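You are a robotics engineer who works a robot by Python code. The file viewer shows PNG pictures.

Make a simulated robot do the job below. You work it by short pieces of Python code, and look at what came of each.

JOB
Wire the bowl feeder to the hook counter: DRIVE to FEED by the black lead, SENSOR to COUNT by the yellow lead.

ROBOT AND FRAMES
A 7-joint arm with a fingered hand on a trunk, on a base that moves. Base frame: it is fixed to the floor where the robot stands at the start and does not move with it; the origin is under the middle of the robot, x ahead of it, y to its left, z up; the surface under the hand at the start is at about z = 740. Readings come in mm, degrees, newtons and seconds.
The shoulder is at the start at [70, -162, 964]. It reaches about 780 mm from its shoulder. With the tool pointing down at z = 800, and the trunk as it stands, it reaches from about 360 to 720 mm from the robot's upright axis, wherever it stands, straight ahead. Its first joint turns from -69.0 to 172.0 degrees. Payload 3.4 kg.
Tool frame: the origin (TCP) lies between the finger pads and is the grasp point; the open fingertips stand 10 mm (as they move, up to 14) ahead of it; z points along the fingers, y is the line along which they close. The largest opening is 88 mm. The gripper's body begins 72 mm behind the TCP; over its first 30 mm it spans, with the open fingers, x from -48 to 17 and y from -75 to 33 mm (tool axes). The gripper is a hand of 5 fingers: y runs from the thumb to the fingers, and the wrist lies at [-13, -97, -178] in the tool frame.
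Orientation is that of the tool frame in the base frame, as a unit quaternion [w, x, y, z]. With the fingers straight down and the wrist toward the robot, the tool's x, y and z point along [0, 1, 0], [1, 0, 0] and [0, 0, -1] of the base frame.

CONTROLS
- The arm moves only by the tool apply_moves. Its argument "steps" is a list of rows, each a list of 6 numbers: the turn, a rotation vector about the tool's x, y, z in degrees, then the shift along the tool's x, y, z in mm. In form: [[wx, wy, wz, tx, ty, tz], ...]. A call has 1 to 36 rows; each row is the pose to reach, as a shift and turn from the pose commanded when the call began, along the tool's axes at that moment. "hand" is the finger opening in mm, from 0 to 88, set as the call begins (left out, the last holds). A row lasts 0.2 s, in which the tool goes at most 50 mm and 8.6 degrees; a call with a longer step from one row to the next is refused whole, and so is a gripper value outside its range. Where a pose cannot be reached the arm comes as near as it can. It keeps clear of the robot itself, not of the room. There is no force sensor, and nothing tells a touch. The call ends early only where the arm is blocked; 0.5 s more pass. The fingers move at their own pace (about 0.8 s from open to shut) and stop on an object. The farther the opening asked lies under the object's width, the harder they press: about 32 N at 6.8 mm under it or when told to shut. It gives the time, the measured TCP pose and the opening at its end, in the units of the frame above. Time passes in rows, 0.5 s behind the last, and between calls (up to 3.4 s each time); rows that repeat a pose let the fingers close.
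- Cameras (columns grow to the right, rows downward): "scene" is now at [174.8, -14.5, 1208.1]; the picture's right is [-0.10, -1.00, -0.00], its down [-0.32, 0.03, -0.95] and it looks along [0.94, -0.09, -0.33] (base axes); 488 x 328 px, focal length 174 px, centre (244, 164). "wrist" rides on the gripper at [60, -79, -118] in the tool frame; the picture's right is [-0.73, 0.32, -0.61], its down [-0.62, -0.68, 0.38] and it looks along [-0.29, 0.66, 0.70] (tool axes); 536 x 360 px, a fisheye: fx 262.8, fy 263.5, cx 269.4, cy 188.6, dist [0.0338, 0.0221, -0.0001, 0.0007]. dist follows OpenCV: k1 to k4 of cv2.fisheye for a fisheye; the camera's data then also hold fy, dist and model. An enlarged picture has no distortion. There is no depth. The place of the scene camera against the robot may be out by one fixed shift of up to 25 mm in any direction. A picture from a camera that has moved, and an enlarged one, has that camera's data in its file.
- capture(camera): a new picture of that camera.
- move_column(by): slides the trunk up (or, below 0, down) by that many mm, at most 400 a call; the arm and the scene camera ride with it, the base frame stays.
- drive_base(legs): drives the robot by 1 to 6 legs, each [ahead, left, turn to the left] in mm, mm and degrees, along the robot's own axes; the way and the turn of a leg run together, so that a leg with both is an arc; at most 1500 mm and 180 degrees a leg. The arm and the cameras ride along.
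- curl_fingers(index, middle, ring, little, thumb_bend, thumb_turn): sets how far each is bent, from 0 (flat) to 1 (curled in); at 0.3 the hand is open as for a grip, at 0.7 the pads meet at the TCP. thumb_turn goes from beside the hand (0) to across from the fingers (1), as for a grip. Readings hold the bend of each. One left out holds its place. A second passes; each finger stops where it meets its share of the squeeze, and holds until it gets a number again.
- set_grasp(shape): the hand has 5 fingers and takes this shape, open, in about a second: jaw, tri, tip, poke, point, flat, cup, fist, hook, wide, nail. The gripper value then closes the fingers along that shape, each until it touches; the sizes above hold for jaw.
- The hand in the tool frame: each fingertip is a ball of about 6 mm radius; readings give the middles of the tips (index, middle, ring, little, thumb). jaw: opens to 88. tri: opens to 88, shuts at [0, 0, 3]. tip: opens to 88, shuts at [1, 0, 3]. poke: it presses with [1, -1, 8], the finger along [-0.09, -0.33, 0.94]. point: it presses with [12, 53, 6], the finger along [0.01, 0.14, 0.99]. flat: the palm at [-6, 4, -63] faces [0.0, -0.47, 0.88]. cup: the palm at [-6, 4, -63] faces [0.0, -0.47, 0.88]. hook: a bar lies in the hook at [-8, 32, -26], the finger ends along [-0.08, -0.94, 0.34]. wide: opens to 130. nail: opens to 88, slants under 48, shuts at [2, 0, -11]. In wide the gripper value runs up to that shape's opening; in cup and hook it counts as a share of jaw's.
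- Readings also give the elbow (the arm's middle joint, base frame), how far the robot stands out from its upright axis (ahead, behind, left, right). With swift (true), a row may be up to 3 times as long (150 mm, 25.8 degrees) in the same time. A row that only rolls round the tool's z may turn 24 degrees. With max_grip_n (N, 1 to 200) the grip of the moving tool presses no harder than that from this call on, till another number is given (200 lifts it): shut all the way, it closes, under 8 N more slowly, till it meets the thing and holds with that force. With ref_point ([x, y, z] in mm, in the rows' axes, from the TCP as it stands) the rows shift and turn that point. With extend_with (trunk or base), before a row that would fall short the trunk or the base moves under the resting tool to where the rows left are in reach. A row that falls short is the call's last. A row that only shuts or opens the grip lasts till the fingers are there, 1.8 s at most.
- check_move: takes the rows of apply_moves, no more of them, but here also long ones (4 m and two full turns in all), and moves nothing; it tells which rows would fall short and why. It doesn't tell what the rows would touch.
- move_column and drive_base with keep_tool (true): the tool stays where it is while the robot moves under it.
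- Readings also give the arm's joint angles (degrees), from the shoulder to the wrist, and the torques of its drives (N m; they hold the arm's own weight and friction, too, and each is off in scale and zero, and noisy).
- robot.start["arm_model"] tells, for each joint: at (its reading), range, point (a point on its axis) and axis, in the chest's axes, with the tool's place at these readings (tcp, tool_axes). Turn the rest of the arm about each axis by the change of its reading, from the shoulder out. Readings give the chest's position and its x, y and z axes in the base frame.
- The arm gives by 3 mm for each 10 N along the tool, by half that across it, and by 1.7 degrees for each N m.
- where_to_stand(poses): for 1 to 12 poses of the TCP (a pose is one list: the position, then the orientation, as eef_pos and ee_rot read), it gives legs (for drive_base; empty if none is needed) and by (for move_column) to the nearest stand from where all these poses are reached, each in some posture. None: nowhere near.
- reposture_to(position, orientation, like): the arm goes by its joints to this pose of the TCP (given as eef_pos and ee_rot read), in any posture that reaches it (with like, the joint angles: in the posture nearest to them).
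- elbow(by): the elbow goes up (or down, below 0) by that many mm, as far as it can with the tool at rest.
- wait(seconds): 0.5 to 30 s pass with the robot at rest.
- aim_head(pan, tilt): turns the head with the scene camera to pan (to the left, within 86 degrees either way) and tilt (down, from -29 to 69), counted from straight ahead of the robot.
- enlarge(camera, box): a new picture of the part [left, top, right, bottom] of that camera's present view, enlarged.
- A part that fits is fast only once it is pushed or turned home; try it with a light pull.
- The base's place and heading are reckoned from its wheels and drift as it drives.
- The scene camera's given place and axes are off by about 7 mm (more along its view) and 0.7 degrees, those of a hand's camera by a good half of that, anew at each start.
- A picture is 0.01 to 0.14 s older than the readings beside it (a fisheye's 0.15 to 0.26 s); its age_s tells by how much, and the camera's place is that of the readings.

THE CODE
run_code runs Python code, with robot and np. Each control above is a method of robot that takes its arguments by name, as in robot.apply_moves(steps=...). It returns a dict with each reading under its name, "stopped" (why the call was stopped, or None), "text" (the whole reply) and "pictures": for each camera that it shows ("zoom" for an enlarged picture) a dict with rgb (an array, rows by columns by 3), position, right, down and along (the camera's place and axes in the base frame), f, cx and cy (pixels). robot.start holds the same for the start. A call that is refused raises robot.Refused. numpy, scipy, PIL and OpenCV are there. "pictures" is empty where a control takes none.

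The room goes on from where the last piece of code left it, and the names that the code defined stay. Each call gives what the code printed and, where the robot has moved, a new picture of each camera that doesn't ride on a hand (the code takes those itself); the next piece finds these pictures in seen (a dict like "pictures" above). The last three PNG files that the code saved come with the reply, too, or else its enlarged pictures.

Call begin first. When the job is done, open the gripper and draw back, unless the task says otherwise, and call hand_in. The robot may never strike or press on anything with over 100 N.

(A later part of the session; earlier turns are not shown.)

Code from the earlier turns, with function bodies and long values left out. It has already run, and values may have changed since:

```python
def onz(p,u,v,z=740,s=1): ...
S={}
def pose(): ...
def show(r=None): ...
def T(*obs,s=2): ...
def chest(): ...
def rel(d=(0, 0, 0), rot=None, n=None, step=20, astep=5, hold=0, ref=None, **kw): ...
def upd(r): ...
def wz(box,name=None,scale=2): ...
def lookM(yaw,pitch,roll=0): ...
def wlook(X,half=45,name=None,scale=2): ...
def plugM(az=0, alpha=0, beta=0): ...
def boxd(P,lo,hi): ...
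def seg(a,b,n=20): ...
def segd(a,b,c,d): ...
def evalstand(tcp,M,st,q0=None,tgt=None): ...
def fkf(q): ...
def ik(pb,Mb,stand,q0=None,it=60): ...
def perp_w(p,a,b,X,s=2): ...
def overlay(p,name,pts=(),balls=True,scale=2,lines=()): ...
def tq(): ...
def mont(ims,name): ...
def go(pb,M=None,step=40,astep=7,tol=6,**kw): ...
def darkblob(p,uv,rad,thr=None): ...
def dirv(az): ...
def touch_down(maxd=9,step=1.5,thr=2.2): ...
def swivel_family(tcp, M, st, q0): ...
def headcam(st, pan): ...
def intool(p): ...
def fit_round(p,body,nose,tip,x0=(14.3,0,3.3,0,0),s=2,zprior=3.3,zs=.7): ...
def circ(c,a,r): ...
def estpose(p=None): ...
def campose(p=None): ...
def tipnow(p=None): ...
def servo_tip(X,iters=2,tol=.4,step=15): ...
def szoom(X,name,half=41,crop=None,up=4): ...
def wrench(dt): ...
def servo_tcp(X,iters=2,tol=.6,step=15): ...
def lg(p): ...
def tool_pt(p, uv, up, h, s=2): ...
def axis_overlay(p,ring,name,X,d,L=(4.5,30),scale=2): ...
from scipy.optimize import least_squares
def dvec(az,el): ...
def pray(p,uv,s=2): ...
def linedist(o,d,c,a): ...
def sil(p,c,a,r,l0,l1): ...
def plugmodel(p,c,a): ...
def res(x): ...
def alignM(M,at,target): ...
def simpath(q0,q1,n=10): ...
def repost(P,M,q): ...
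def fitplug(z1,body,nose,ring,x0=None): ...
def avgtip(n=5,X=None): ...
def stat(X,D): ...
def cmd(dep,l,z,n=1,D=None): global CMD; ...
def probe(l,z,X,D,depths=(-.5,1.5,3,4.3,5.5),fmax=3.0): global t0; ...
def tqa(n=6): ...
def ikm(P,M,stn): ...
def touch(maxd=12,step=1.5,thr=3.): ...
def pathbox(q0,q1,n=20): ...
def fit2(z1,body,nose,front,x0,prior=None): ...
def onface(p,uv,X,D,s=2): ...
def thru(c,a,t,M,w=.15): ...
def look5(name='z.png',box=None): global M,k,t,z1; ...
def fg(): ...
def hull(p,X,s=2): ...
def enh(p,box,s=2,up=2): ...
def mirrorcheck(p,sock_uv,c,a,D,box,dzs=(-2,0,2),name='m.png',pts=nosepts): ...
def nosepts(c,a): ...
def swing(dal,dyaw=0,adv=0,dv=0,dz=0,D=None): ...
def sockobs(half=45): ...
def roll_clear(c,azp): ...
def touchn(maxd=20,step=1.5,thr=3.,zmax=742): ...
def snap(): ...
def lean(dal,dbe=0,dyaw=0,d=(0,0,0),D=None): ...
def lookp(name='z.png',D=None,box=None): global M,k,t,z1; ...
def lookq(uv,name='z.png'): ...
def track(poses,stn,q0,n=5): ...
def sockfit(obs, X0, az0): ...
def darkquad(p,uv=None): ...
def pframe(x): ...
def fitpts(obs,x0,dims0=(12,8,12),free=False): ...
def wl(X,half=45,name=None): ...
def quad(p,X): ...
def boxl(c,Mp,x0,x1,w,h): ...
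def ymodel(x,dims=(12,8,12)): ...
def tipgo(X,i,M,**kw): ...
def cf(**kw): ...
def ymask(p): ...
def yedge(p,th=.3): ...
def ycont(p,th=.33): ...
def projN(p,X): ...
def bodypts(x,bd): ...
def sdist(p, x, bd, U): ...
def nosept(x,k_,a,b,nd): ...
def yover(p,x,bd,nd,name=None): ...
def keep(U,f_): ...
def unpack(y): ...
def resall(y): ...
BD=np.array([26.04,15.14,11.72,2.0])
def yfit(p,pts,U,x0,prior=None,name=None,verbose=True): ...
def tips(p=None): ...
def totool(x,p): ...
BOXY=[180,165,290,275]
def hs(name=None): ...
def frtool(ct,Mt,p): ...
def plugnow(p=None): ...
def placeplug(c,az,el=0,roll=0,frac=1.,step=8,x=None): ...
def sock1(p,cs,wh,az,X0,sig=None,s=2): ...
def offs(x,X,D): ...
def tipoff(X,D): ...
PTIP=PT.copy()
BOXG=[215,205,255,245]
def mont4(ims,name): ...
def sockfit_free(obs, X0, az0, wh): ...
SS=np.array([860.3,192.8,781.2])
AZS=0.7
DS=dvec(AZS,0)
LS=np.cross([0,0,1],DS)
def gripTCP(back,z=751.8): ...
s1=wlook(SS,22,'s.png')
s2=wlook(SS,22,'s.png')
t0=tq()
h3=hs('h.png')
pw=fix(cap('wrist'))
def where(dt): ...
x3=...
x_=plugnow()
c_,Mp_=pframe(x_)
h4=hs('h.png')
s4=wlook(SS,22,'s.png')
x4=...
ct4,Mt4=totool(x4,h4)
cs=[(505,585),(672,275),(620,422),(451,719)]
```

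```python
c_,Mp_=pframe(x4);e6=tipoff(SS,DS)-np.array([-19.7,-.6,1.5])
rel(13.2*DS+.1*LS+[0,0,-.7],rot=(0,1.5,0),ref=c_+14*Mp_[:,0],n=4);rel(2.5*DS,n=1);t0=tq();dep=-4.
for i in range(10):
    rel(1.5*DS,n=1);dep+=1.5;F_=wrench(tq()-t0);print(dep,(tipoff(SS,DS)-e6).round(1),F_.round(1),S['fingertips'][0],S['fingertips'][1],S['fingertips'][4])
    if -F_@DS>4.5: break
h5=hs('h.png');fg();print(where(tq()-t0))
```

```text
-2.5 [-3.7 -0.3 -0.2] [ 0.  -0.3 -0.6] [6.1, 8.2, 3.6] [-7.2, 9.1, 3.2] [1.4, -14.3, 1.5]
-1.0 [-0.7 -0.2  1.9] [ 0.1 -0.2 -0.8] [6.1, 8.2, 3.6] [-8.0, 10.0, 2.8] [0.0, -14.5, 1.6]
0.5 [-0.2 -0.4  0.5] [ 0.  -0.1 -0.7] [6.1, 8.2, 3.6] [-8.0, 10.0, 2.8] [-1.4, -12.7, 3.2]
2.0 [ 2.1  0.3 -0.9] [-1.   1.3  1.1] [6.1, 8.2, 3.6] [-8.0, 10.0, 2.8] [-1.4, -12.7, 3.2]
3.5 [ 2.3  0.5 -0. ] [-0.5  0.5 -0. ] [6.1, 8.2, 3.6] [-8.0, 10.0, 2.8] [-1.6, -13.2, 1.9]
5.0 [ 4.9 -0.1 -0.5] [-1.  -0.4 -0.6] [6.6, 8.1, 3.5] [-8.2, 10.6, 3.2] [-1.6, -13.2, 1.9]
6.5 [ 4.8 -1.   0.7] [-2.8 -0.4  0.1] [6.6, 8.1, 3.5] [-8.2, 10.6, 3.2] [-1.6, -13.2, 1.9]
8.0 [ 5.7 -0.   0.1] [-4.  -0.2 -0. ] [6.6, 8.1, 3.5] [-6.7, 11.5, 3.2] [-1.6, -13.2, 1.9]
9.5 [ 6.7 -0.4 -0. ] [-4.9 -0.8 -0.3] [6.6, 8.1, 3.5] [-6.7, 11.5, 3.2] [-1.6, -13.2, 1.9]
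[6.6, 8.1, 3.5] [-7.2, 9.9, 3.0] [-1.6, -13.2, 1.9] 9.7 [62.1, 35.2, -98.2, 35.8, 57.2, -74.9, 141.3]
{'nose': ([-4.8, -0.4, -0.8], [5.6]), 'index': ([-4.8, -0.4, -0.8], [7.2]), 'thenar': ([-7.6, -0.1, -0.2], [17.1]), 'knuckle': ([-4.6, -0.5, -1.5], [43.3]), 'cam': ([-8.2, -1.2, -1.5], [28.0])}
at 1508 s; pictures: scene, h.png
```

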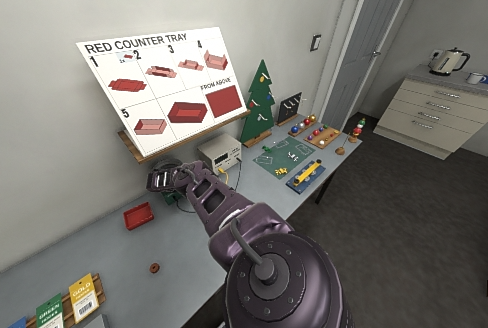

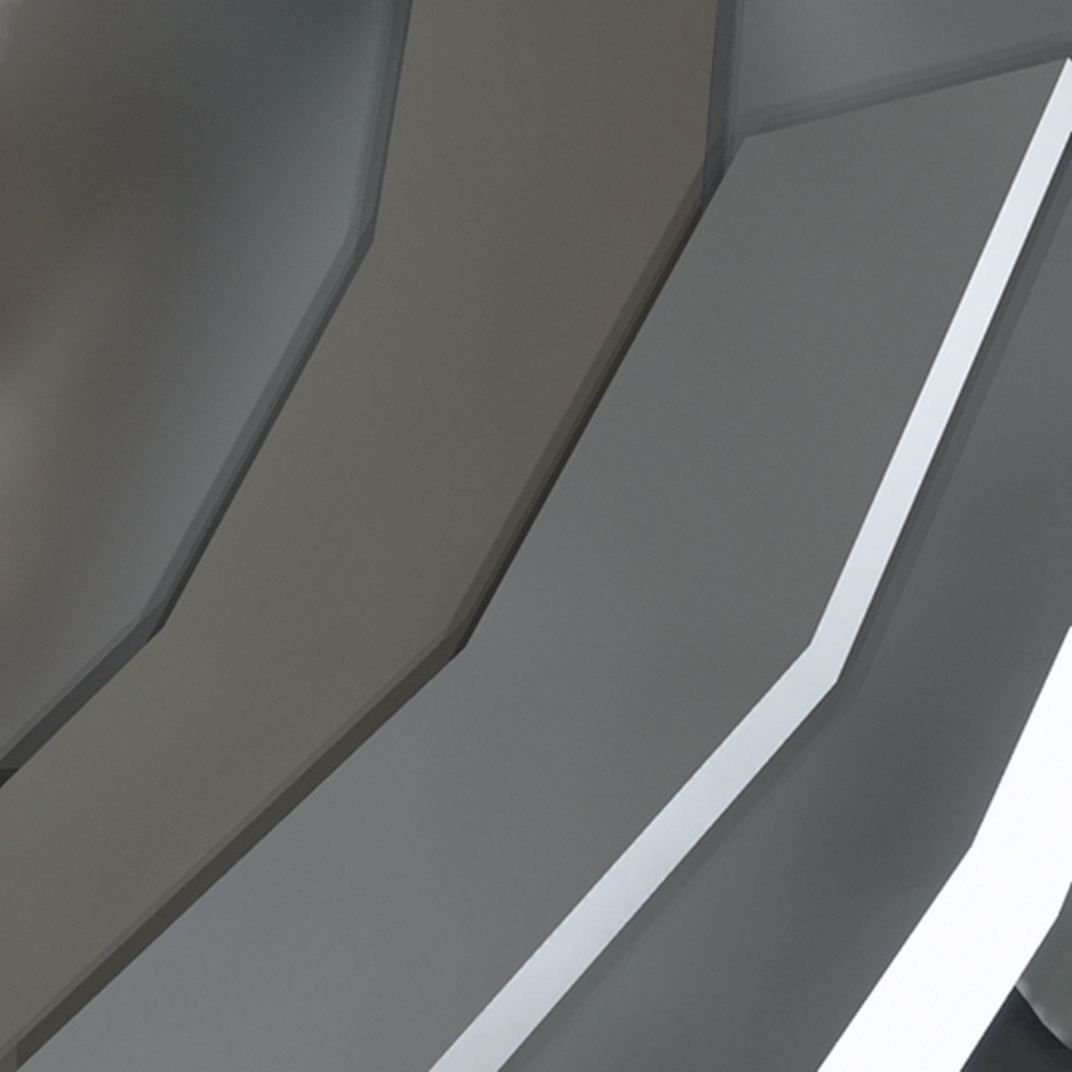

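```python
rel((0,0,0),n=1,hold=2,max_grip_n=20)
for i in range(5):
    rel(1.3*DS,n=1);dep+=1.3;F_=wrench(tq()-t0);print(round(dep,1),(tipoff(SS,DS)-e6).round(1),F_.round(1),S['fingertips'][0],S['fingertips'][4],'index gap',((SS-tips()[0])@DS).round(1))
    if -F_@DS>10.5: break
print(where(tq()-t0))
rel(-3.5*DS,n=2);print(wrench(tq()-t0).round(1),(tipoff(SS,DS)-e6).round(1))
rel((0,0,0),n=1,hold=2,hand=30)
rel(-6*DS+[0,0,22],step=8)
rel(-25*DS,rot=(0,-8,6),step=12)
v1=wl(SS-10*DS,40,'v.png');show()
```

```text
10.8 [10.4 -1.5  0.2] [-4.8  0.3  0.1] [8.9, 6.4, 2.5] [-2.5, -13.3, 2.2] index gap 11.8
12.1 [11.  -1.5  0.3] [-6.4  0.  -0.5] [8.9, 6.4, 2.5] [-2.5, -13.3, 2.2] index gap 11.2
13.4 [12.6 -0.   0.8] [-5.7  3.1  0.3] [3.4, 7.9, 3.3] [-2.5, -13.3, 2.2] index gap 15.0
14.7 [13.3 -0.1  1.3] [-7.9  2.9  1.2] [3.2, 8.1, 2.7] [-2.5, -13.3, 2.2] index gap 14.7
16.0 [12.2 -1.8  0.6] [-11.6   1.9   0.3] [6.8, 7.0, 2.5] [-2.5, -13.3, 2.2] index gap 12.1
{'nose': ([-11.4, 1.9, 0.2], [9.7]), 'index': ([-11.3, 2.0, -0.1], [20.1]), 'thenar': ([-17.8, 2.9, 1.0], [64.8]), 'knuckle': ([-10.4, 1.9, -2.5], [198.8]), 'cam': ([-26.5, 0.7, 2.1], [133.3])}
[-5.   2.2 -1.2] [11.5 -1.2  0. ]
t 1517.0 tcp(bench) [812.  192.2 809.3] x [ 0.94 -0.03  0.33] y [-0.03 -1.    0.  ] z [ 0.33 -0.01 -0.94] w 29.5 stopped None
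  joints [66.6, 50.8, -105.3, 71.0, 47.5, -77.3, 161.5] elbow [ 579.57  162.44 1128.9 ] robot [183.8 409.4] 22.99 chest z 1221.4999999999998
at 1517 s; pictures: scene, v.png
```

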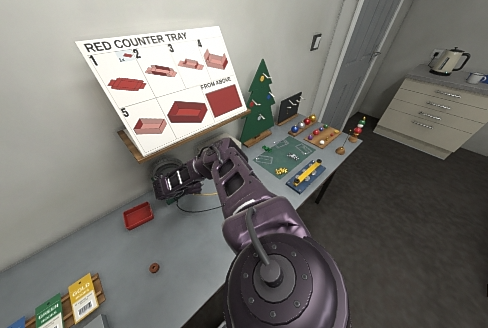

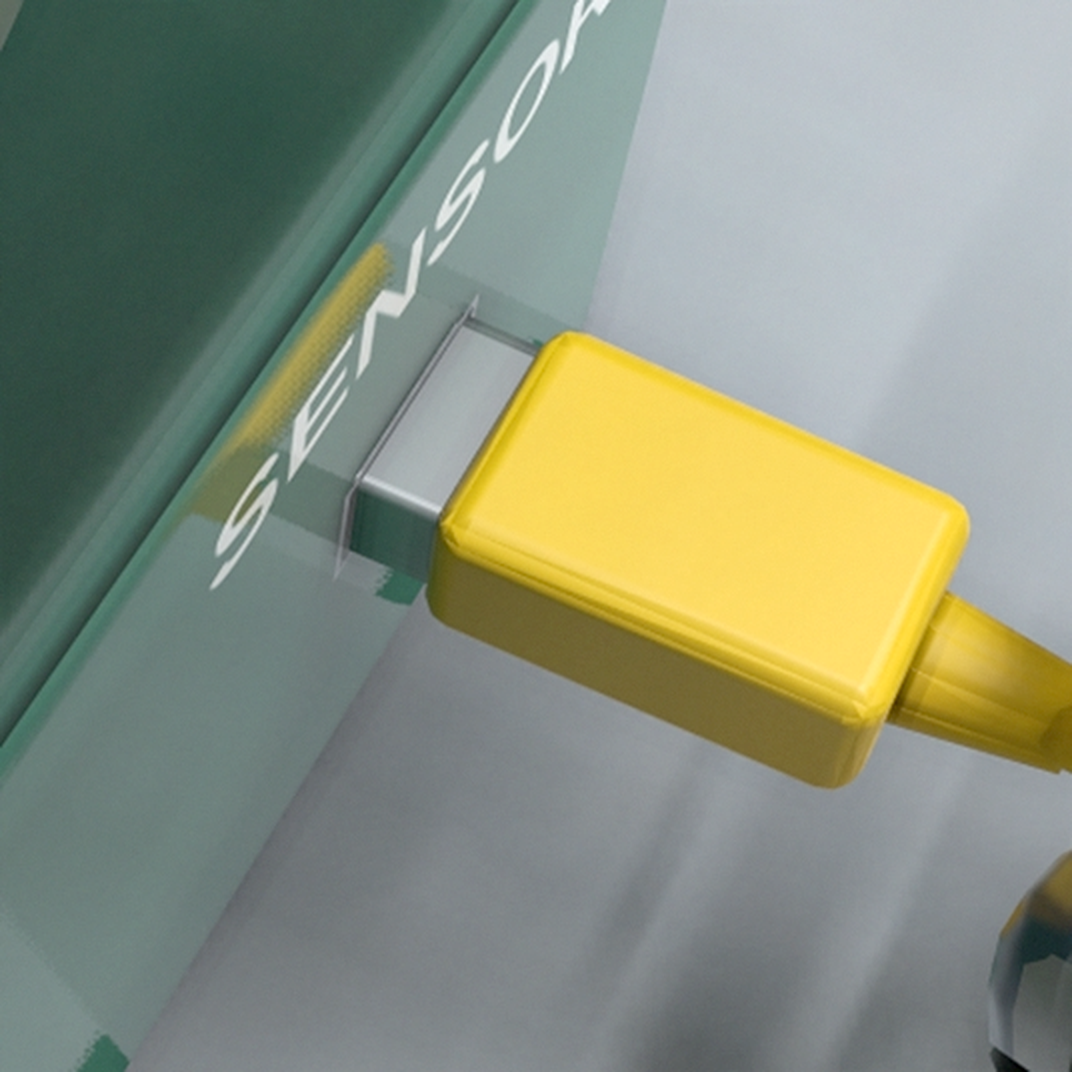

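```python
upd(robot.set_grasp(shape='tip'));rel((0,0,0),n=1,hold=3,hand=30);fg()
M23=plugM(1.5,23,3)
Pb=SS-(5+18)*DS+[0,-.7,0]
x,y,h=S['robot x, y, heading'];stn=(x,y,h,S['chest position'][2])
for P in (Pb+[0,0,22],Pb,Pb+[14,0,0]):
    q,e,pts,m=ik(P-M23@PTIP,M23,stn,None);print(q.round(0),round(e,1),round(m))
go(Pb-M23@PTIP+[0,0,22],M23,step=10)
go(Pb-M23@PTIP,M23,step=5);upd(robot.wait(seconds=.6));g1=wz(BOXY,'h.png');show();print(tips(g1)[[0,2]]-Pb,tips()[[0,2]]-Pb)
```

```text
[0.6, 20.2, 3.9] [-6.6, -2.4, -38.9] [0.7, -21.0, 2.6] 30.4 [66.6, 50.8, -105.3, 71.0, 47.5, -77.3, 161.5]
[  64.   51. -101.   66.   44.  -70.  159.] 0.0 11
[ 59.  48. -97.  61.  42. -68. 158.] 0.0 13
[ 61.  46. -99.  55.  45. -65. 155.] 0.0 16
t 1523.1 tcp(bench) [835.7 191.6 782.6] x [0.92 0.   0.39] y [ 0.02 -1.   -0.05] z [ 0.39  0.05 -0.92] w 30.7 stopped None
  joints [62.5, 47.8, -103.7, 61.8, 44.9, -66.8, 160.2] elbow [ 579.07  172.39 1110.  ] robot [183.8 409.4] 22.99 chest z 1221.5999999999997
[[  0.97 -20.3   -2.97]
 [ -0.77  21.26   0.4 ]] [[  0.95 -20.19  -2.95]
 [ -0.9   21.36   0.46]]
at 1523 s; pictures: scene, h.png
```

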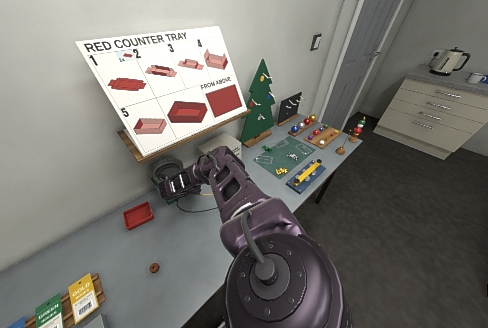

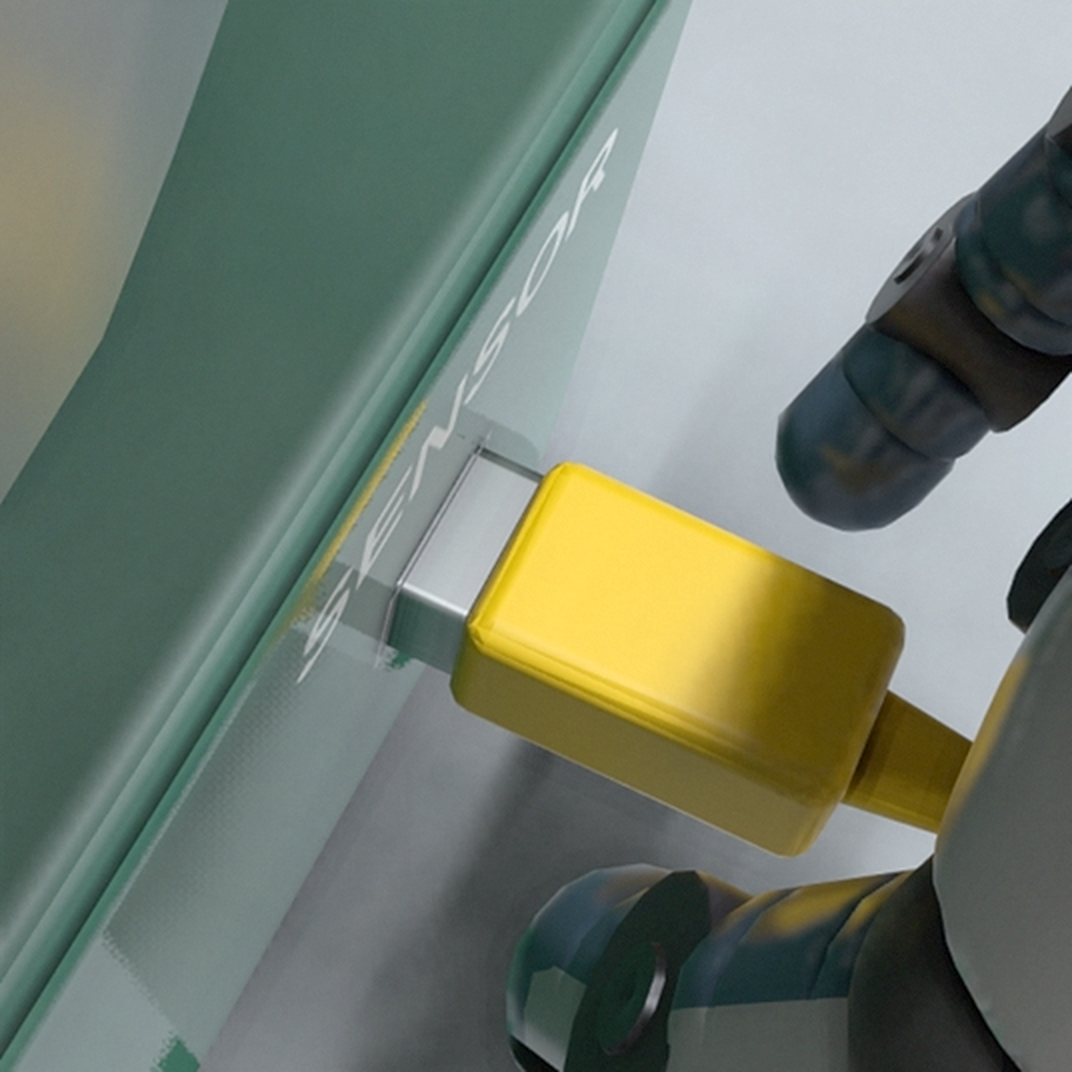

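```python
xg=yfit(g1,[],[(451,690),(463,707),(580,764),(770,850),(800,854),(904,630),(893,610),(735,535),(590,466),(565,462),(468,618)],np.r_[SS-5*DS,.7,0,0],lambda x:[x[4]*.5,x[5]*.5])
c_,Mp_=pframe(xg);tt=(tips(g1)[[0,2]]-c_)@Mp_;print(tt)
d=np.array([-18,0,0])-tt.mean(0);d[2]=(1.3+d[2])/2;d[1]=(d[1]-.5)/2;print(d)
rel(Mp_@d,rot=-3.5*DS,ref=tips()[[0,2]].mean(0),n=2);t0=tq()
rel((0,0,0),n=1,hold=3,hand=0,max_grip_n=24);fg();print(wrench(tq()-t0).round(1))
upd(robot.wait(seconds=.5));ims=[wz(BOXG)['rgb']];p0=pose()[0]
for i in range(9):
    rel(1.5*DS,n=1);F_=wrench(tq()-t0);print(i,(pose()[0]-p0).round(1),F_.round(1),S['fingertips'][0],S['fingertips'][4])
    if i%3==2: upd(robot.wait(seconds=.5));ims.append(wz(BOXG)['rgb'])
    if -F_@DS>17.5: break
h8=hs('h.png');mont4(ims[-4:],'m.png')
```

```text
fit [855.01 191.21 780.15   1.44  -0.35   0.2 ] maxres 1.5
[[-17.21 -19.27  -1.96]
 [-17.93  22.33   1.26]]
[-0.43 -1.02  0.82]
[0.1, 9.2, 3.2] [-6.3, -3.0, -45.9] [0.2, -12.4, 2.1] 9.9 [62.4, 46.1, -104.6, 60.7, 43.1, -69.6, 161.0]
[-0.8  0.9 -1.5]
0 [ 0.1 -0.8  0.4] [-4.   1.3 -0.3] [0.1, 9.2, 3.2] [-0.7, -11.6, 2.1]
1 [0.4 0.9 0.8] [-7.2  1.3  0.3] [0.1, 9.2, 3.2] [-2.2, -12.0, 2.1]
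2 [0.9 0.8 1. ] [-8.6  0.2 -0.5] [0.1, 9.2, 3.2] [-2.2, -12.0, 2.1]
3 [ 1.1 -1.2  1.3] [-11.3   1.5  -0.3] [0.1, 9.2, 3.2] [-2.2, -12.0, 2.1]
4 [ 1.5 -1.2  1.3] [-12.6   1.3  -1. ] [0.1, 9.2, 3.2] [-2.2, -12.0, 2.1]
5 [ 3.  -0.3  1.7] [-16.4   2.3  -0.3] [0.1, 9.2, 3.2] [-2.2, -12.0, 2.1]
6 [3.9 0.4 1.1] [-17.4   2.1  -1.2] [0.1, 9.2, 3.2] [-2.7, -11.3, 2.2]
7 [4.1 0.3 0.8] [-19.7   3.9   2. ] [0.1, 9.2, 3.2] [-2.5, -11.4, 2.5]
at 1532 s; pictures: scene, h.png, m.png
```

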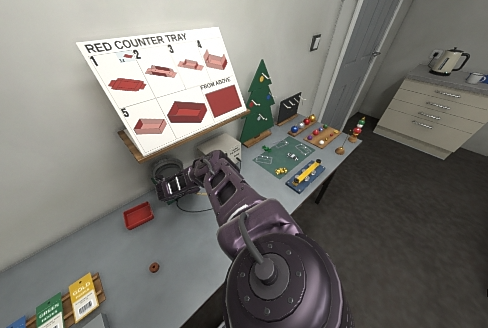

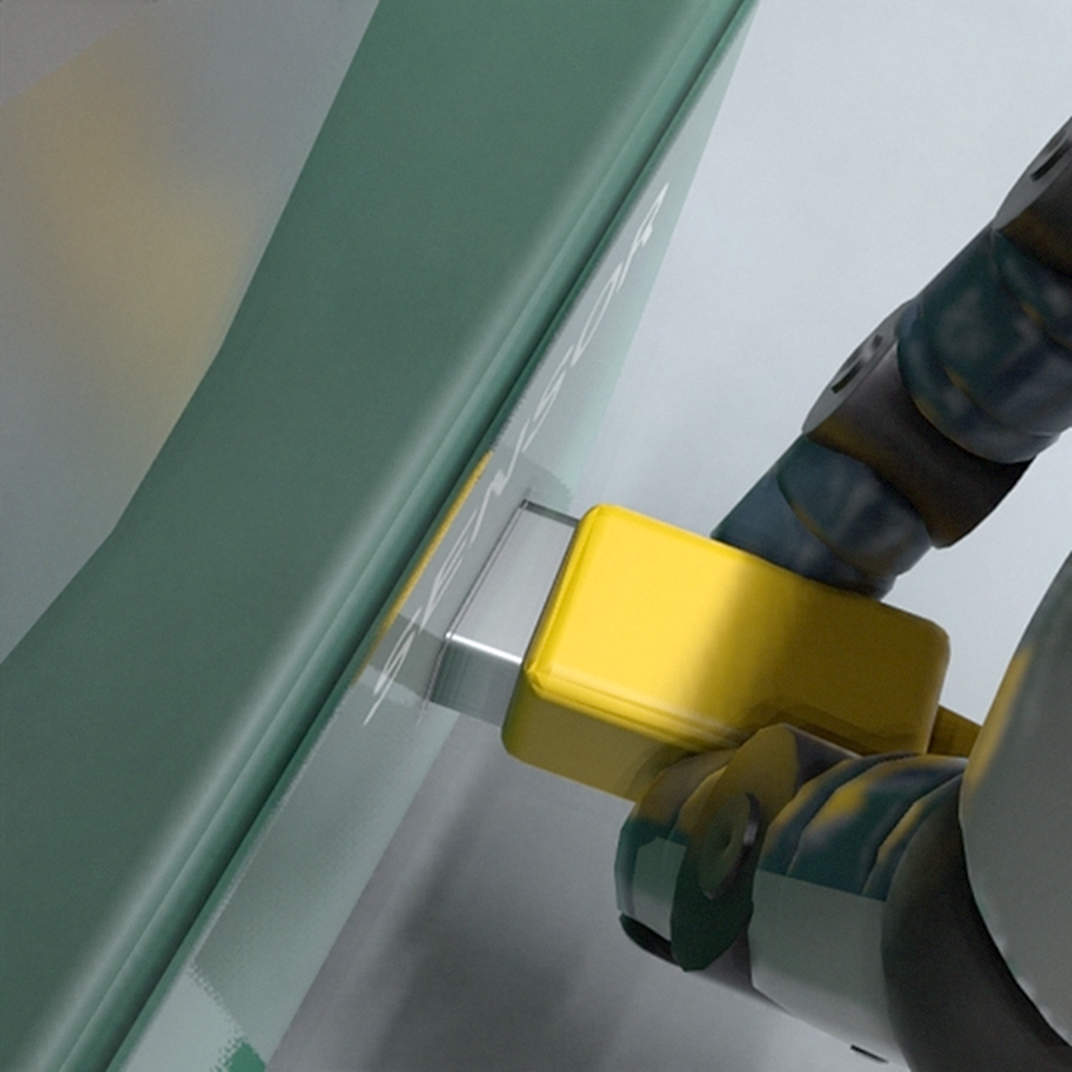

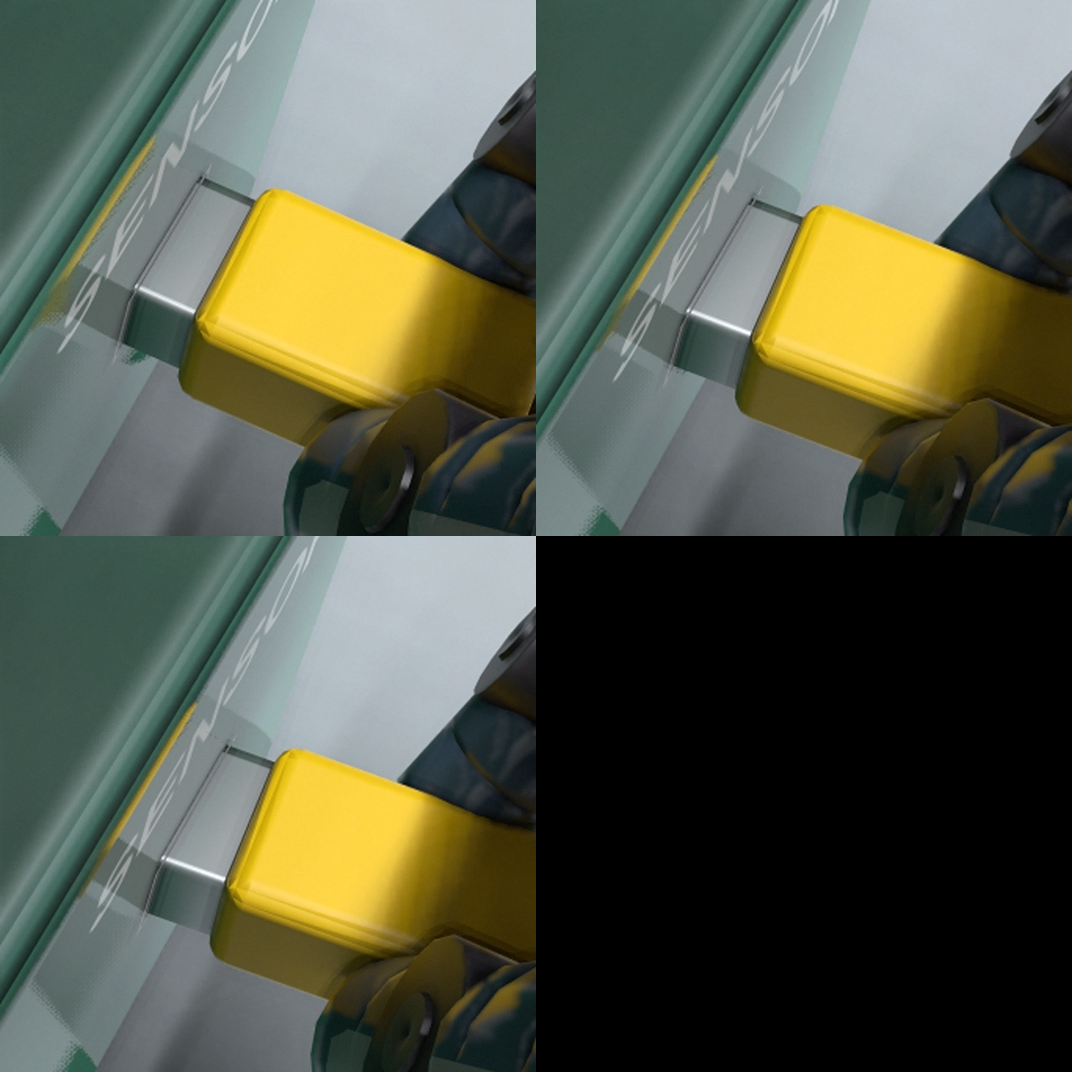

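```python
xh=yfit(h8,[],[(502,742),(513,757),(570,779),(625,799),(949,645),(938,625),(680,528),(625,507),(598,504),(524,668)],xg,lambda x:[x[5]*.5],'o.png')
rel(-5*DS,n=2);rel(2.5*LS+[0,0,-.5],n=2);h9=hs('h.png');print(wrench(tq()-t0).round(1),(pose()[0]-p0).round(1))
```

```text
fit [857.32 191.78 781.2    7.26  -0.39   0.35] maxres 1.3
[-12.5   0.2  -0.5] [2.4 3.1 2. ]
at 1534 s; pictures: scene, o.png, h.png
```

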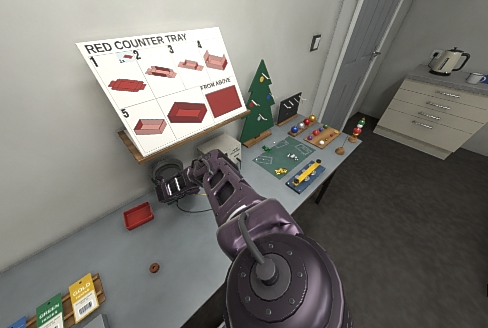

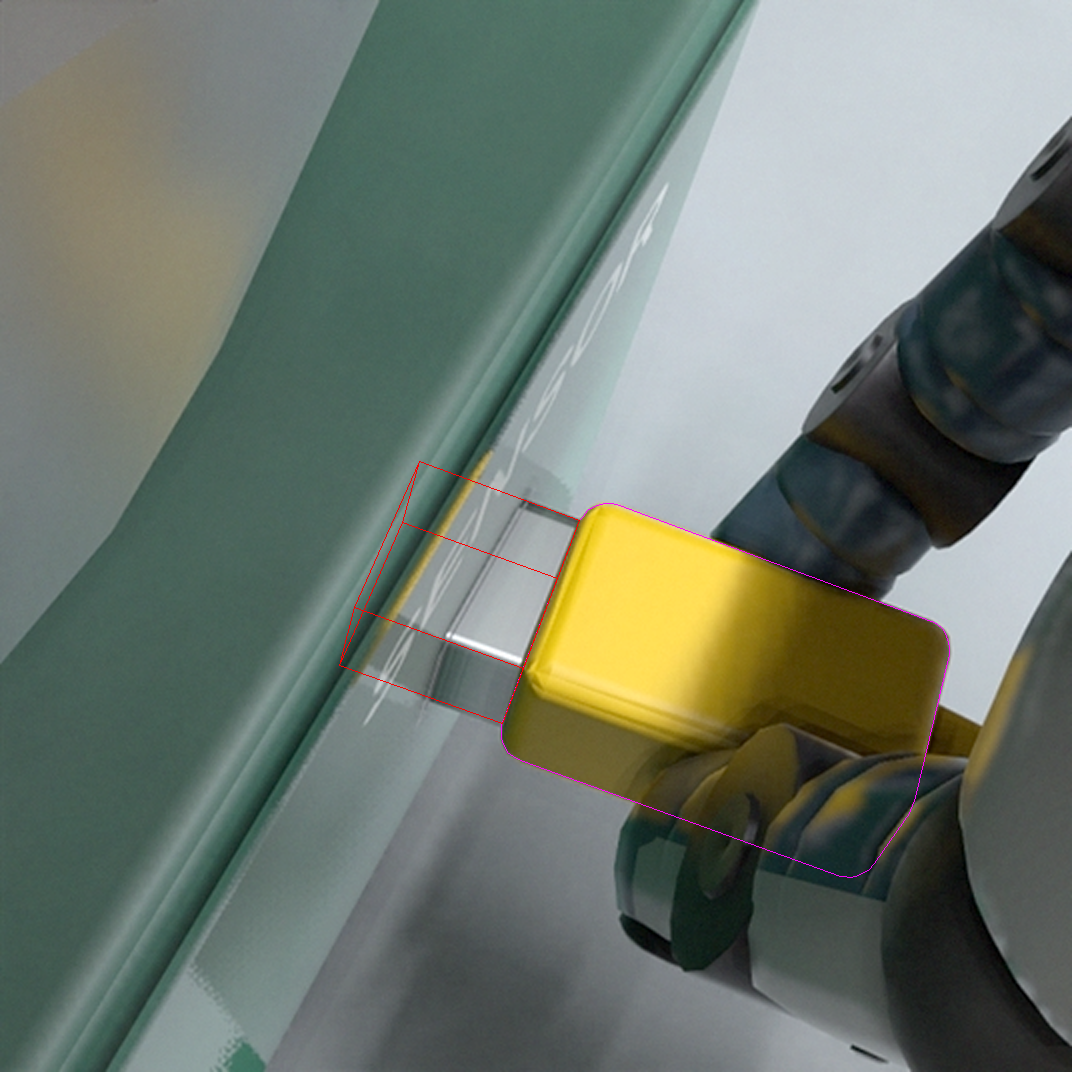

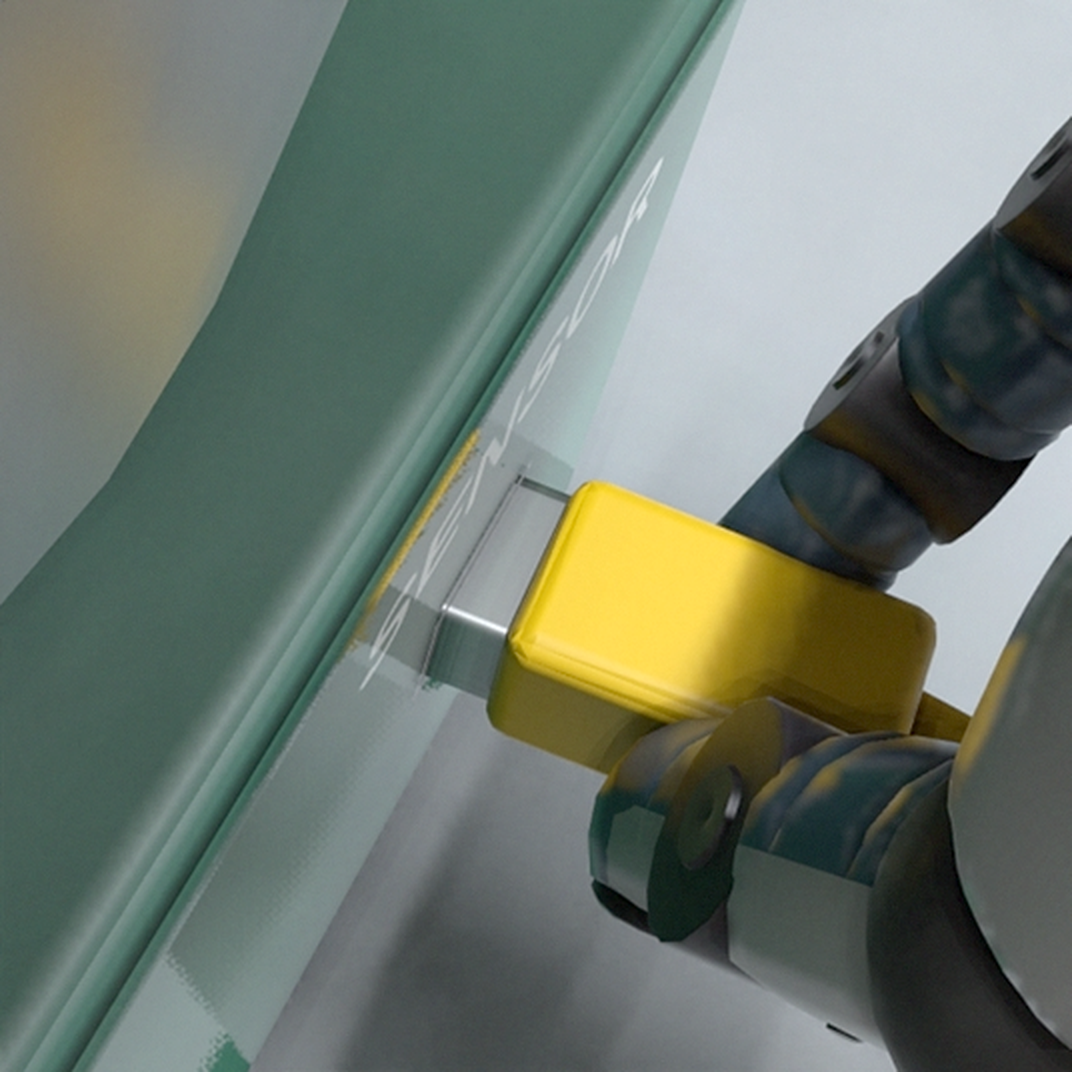

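```python
def edgeaz(p,x0):
    # quick yaw from the body's free outline
    U=ycont(p,.45)[::5];d=sdist(p,x0,BD,U);U=U[np.abs(d)<22]
    U=np.array([u for u in U if not(u[1]>680 and u[0]>590) and not (700<u[0]<900 and u[1]<610)])
    f=least_squares(lambda x:np.r_[sdist(p,x,BD,U),x[5]*2,x[4]*2,(x[2]-x0[2])*3],x0,loss='cauchy',f_scale=1.5);return f.x
rel(2*LS,rot=(0,0,-3),ref=tips()[[0,2]].mean(0),n=2);ha=hs('h1.png');print(wrench(tq()-t0).round(1),(pose()[0]-p0).round(1),S['joint angles'])
xh2=edgeaz(ha,np.r_[xh[:3],3,0,0]);print(xh2.round(1))
ims=[]
for i in range(5):
    rel(1.4*DS+.3*LS,n=1);upd(robot.wait(seconds=.5));F_=wrench(tq()-t0);print(i,(pose()[0]-p0).round(1),F_.round(1),S['fingertips'][0],S['fingertips'][4]);ims.append(wz(BOXG)['rgb'])
    if -F_@DS>19: break
h8=wz(BOXY,'h.png');mont4(ims[-4:],'m.png')
```

```text
[-12.3   0.6  -0.9] [3.6 2.7 1. ] [62.8, 43.2, -105.5, 55.5, 46.6, -69.6, 160.6]
[856.9 190.6 777.9   1.8  -0.6   0.5]
0 [2.9 3.1 1.2] [-12.2  -0.8  -1.7] [0.9, 9.3, 2.9] [0.2, -11.2, 2.1]
1 [5.2 4.6 0.3] [-12.8  -1.1  -2.4] [0.9, 9.3, 2.9] [0.2, -11.2, 2.1]
2 [5.5 3.5 0.7] [-12.4  -0.1  -2. ] [0.9, 9.3, 2.9] [1.1, -10.9, 1.8]
3 [6.9 4.2 1.3] [-14.2  -1.5  -2.7] [0.9, 9.3, 2.9] [1.1, -10.9, 1.8]
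4 [7.3 4.1 1.3] [-15.8  -1.2  -2. ] [0.9, 9.3, 2.9] [1.1, -10.9, 1.8]
at 1540 s; pictures: scene, h1.png, h.png, m.png
```

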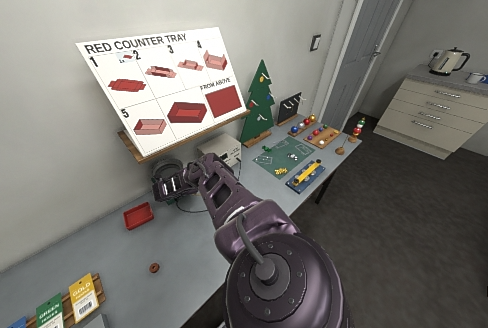

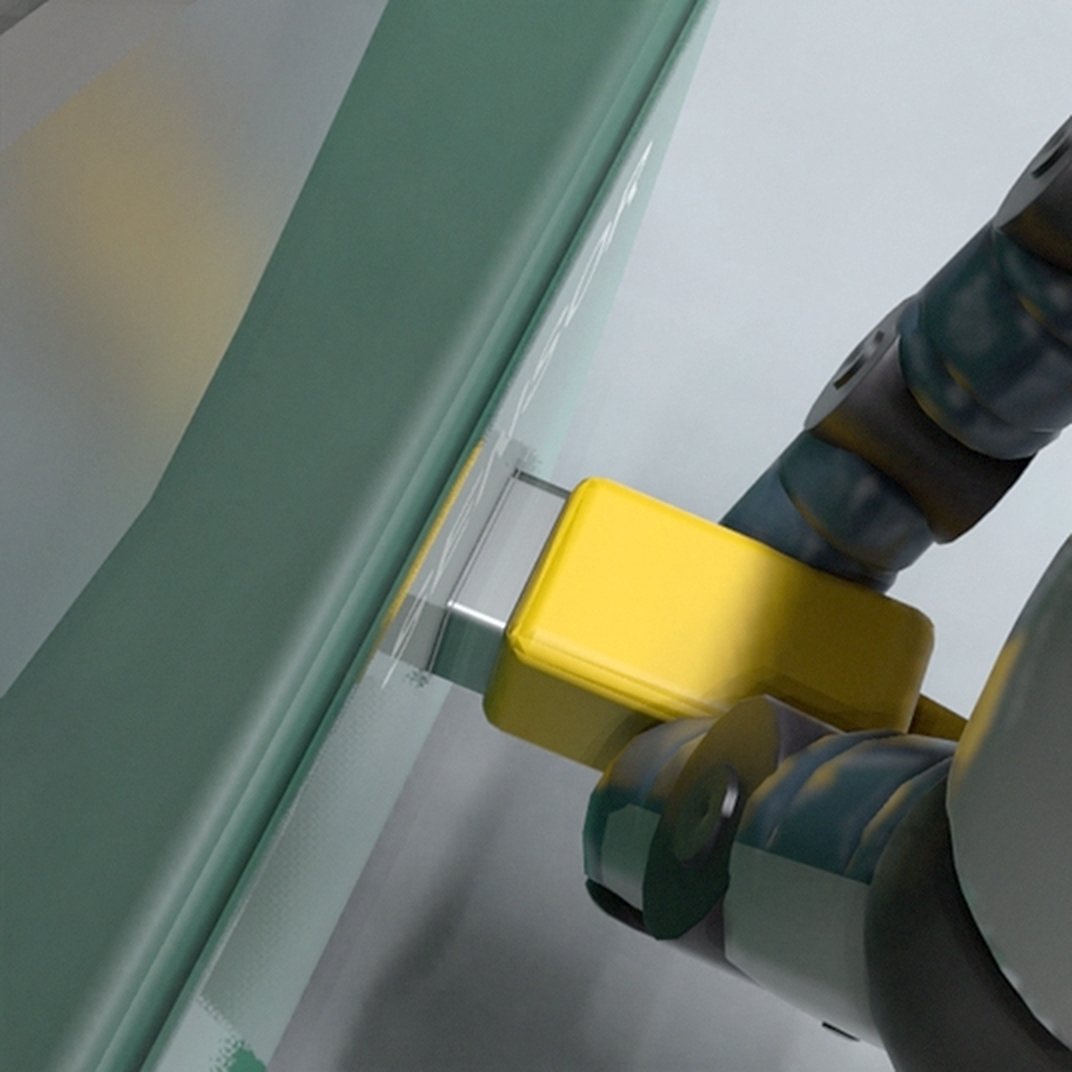

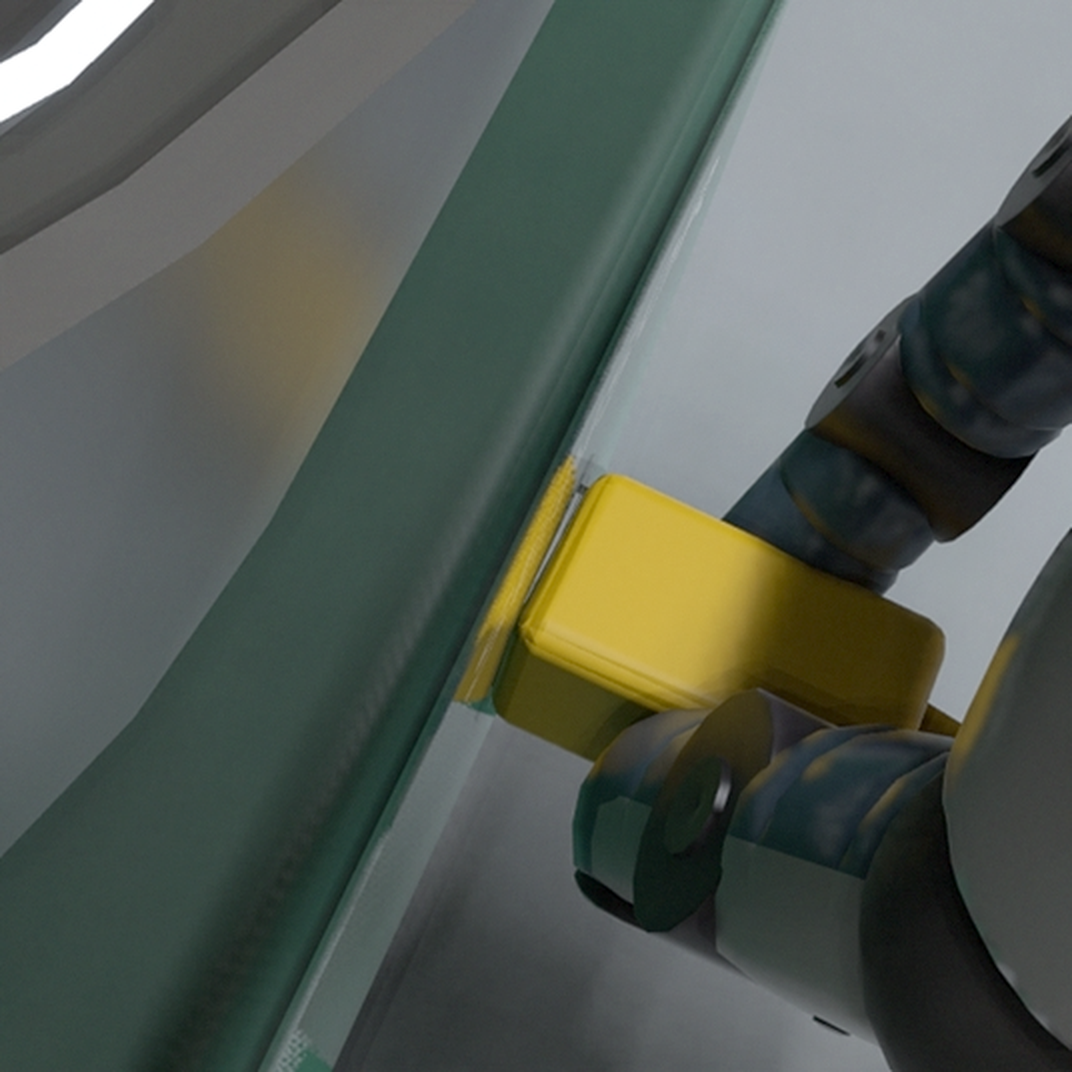

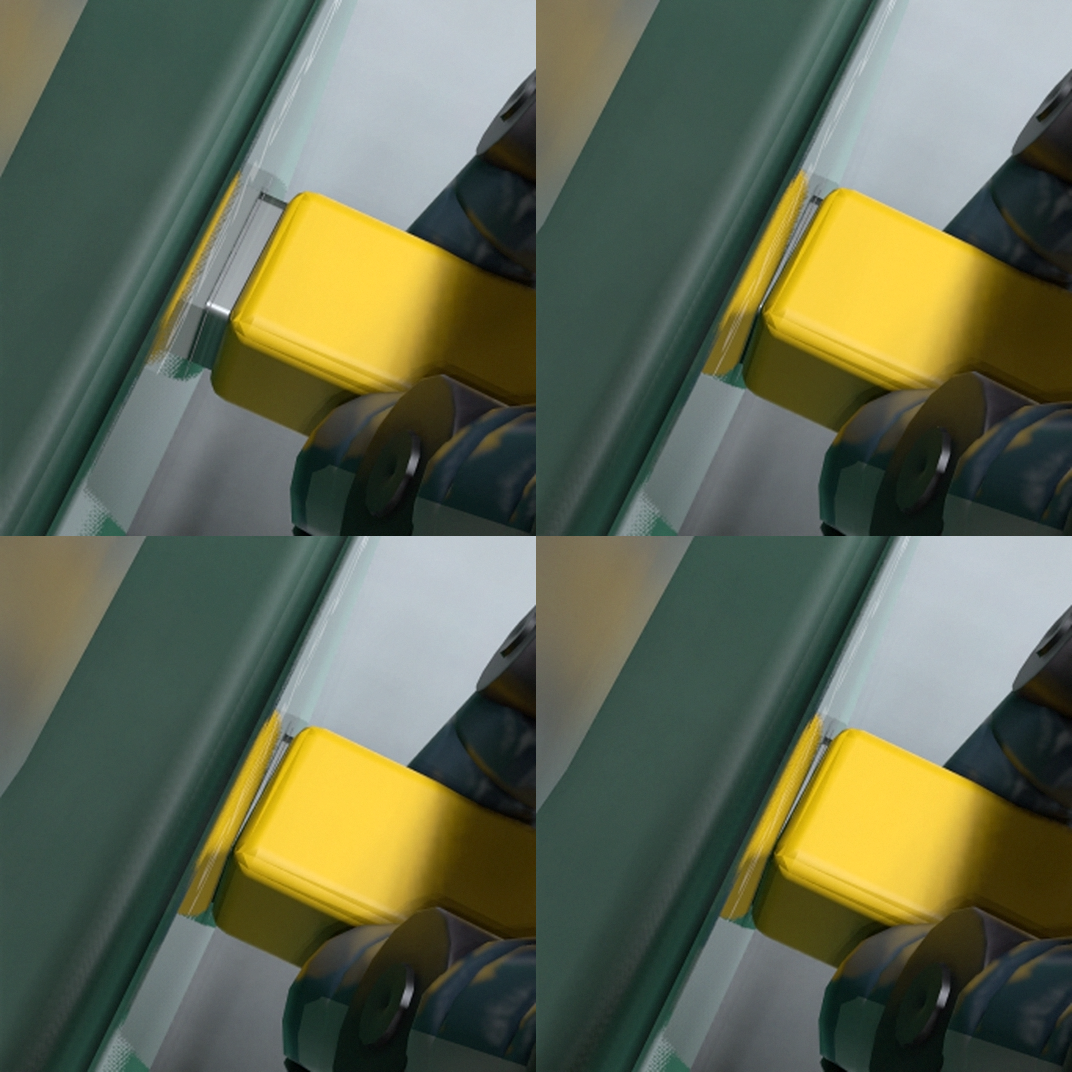

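```python
ims=[]
rel(1.5*DS-1.8*LS,n=2);upd(robot.wait(seconds=.5));print(wrench(tq()-t0).round(1));ims.append(wz(BOXG)['rgb'])
rel(-7*DS-.8*LS,n=3);print(wrench(tq()-t0).round(1))
for i in range(9):
    rel(-1.5*DS-.2*LS,n=1);F_=wrench(tq()-t0);print(i,(pose()[0]-p0).round(1),F_.round(1))
    if F_@DS>5: break
upd(robot.wait(seconds=.7));print(wrench(tq()-t0).round(1));ims.append(wz(BOXG)['rgb'])
for i in range(9):
    rel(1.5*DS+.2*LS,n=1);F_=wrench(tq()-t0);print(i,(pose()[0]-p0).round(1),F_.round(1))
    if -F_@DS>8: break
upd(robot.wait(seconds=.6));ims.append(wz(BOXG)['rgb'])
rel(-4*DS,n=2);rel((0,0,0),n=1,hold=2,hand=30);upd(robot.wait(seconds=.6));ims.append(wz(BOXG)['rgb'])
rel(-6*DS+[0,0,25],step=8);rel(-20*DS+[0,0,5],rot=(0,2,4),step=10);v2=wl(SS-10*DS,40,'v.png');mont4(ims,'m.png')
```

```text
[-17.2  -0.6  -1.4]
[-6.  -0.7 -2.7]
0 [ 5.6  1.8 -0.5] [-4.   0.3 -2.5]
1 [ 5.5  3.  -0.1] [-0.6  0.4 -2.3]
2 [5.1 3.2 0.2] [ 1.9 -0.  -3.7]
3 [3.3 3.3 0.7] [ 4.5 -0.4 -3.4]
4 [2.9 3.1 0.8] [ 6.6  0.5 -2.8]
[ 7.1  0.2 -2.4]
0 [3.6 3.  1. ] [ 4.9 -0.8 -1. ]
1 [4.8 2.8 1. ] [ 1.6 -0.1 -0.6]
2 [5.3 2.6 1. ] [-0.8 -0.1  0.7]
3 [5.2 2.9 0.1] [-1.9 -1.6 -0.8]
4 [5.8 2.8 0.2] [-5.1 -2.1 -0.6]
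5 [6.7 3.1 1.5] [-7.  -2.8 -1.6]
6 [7.1 3.3 0.9] [-8.9 -3.3  0.1]
at 1555 s; pictures: scene, v.png, m.png
```

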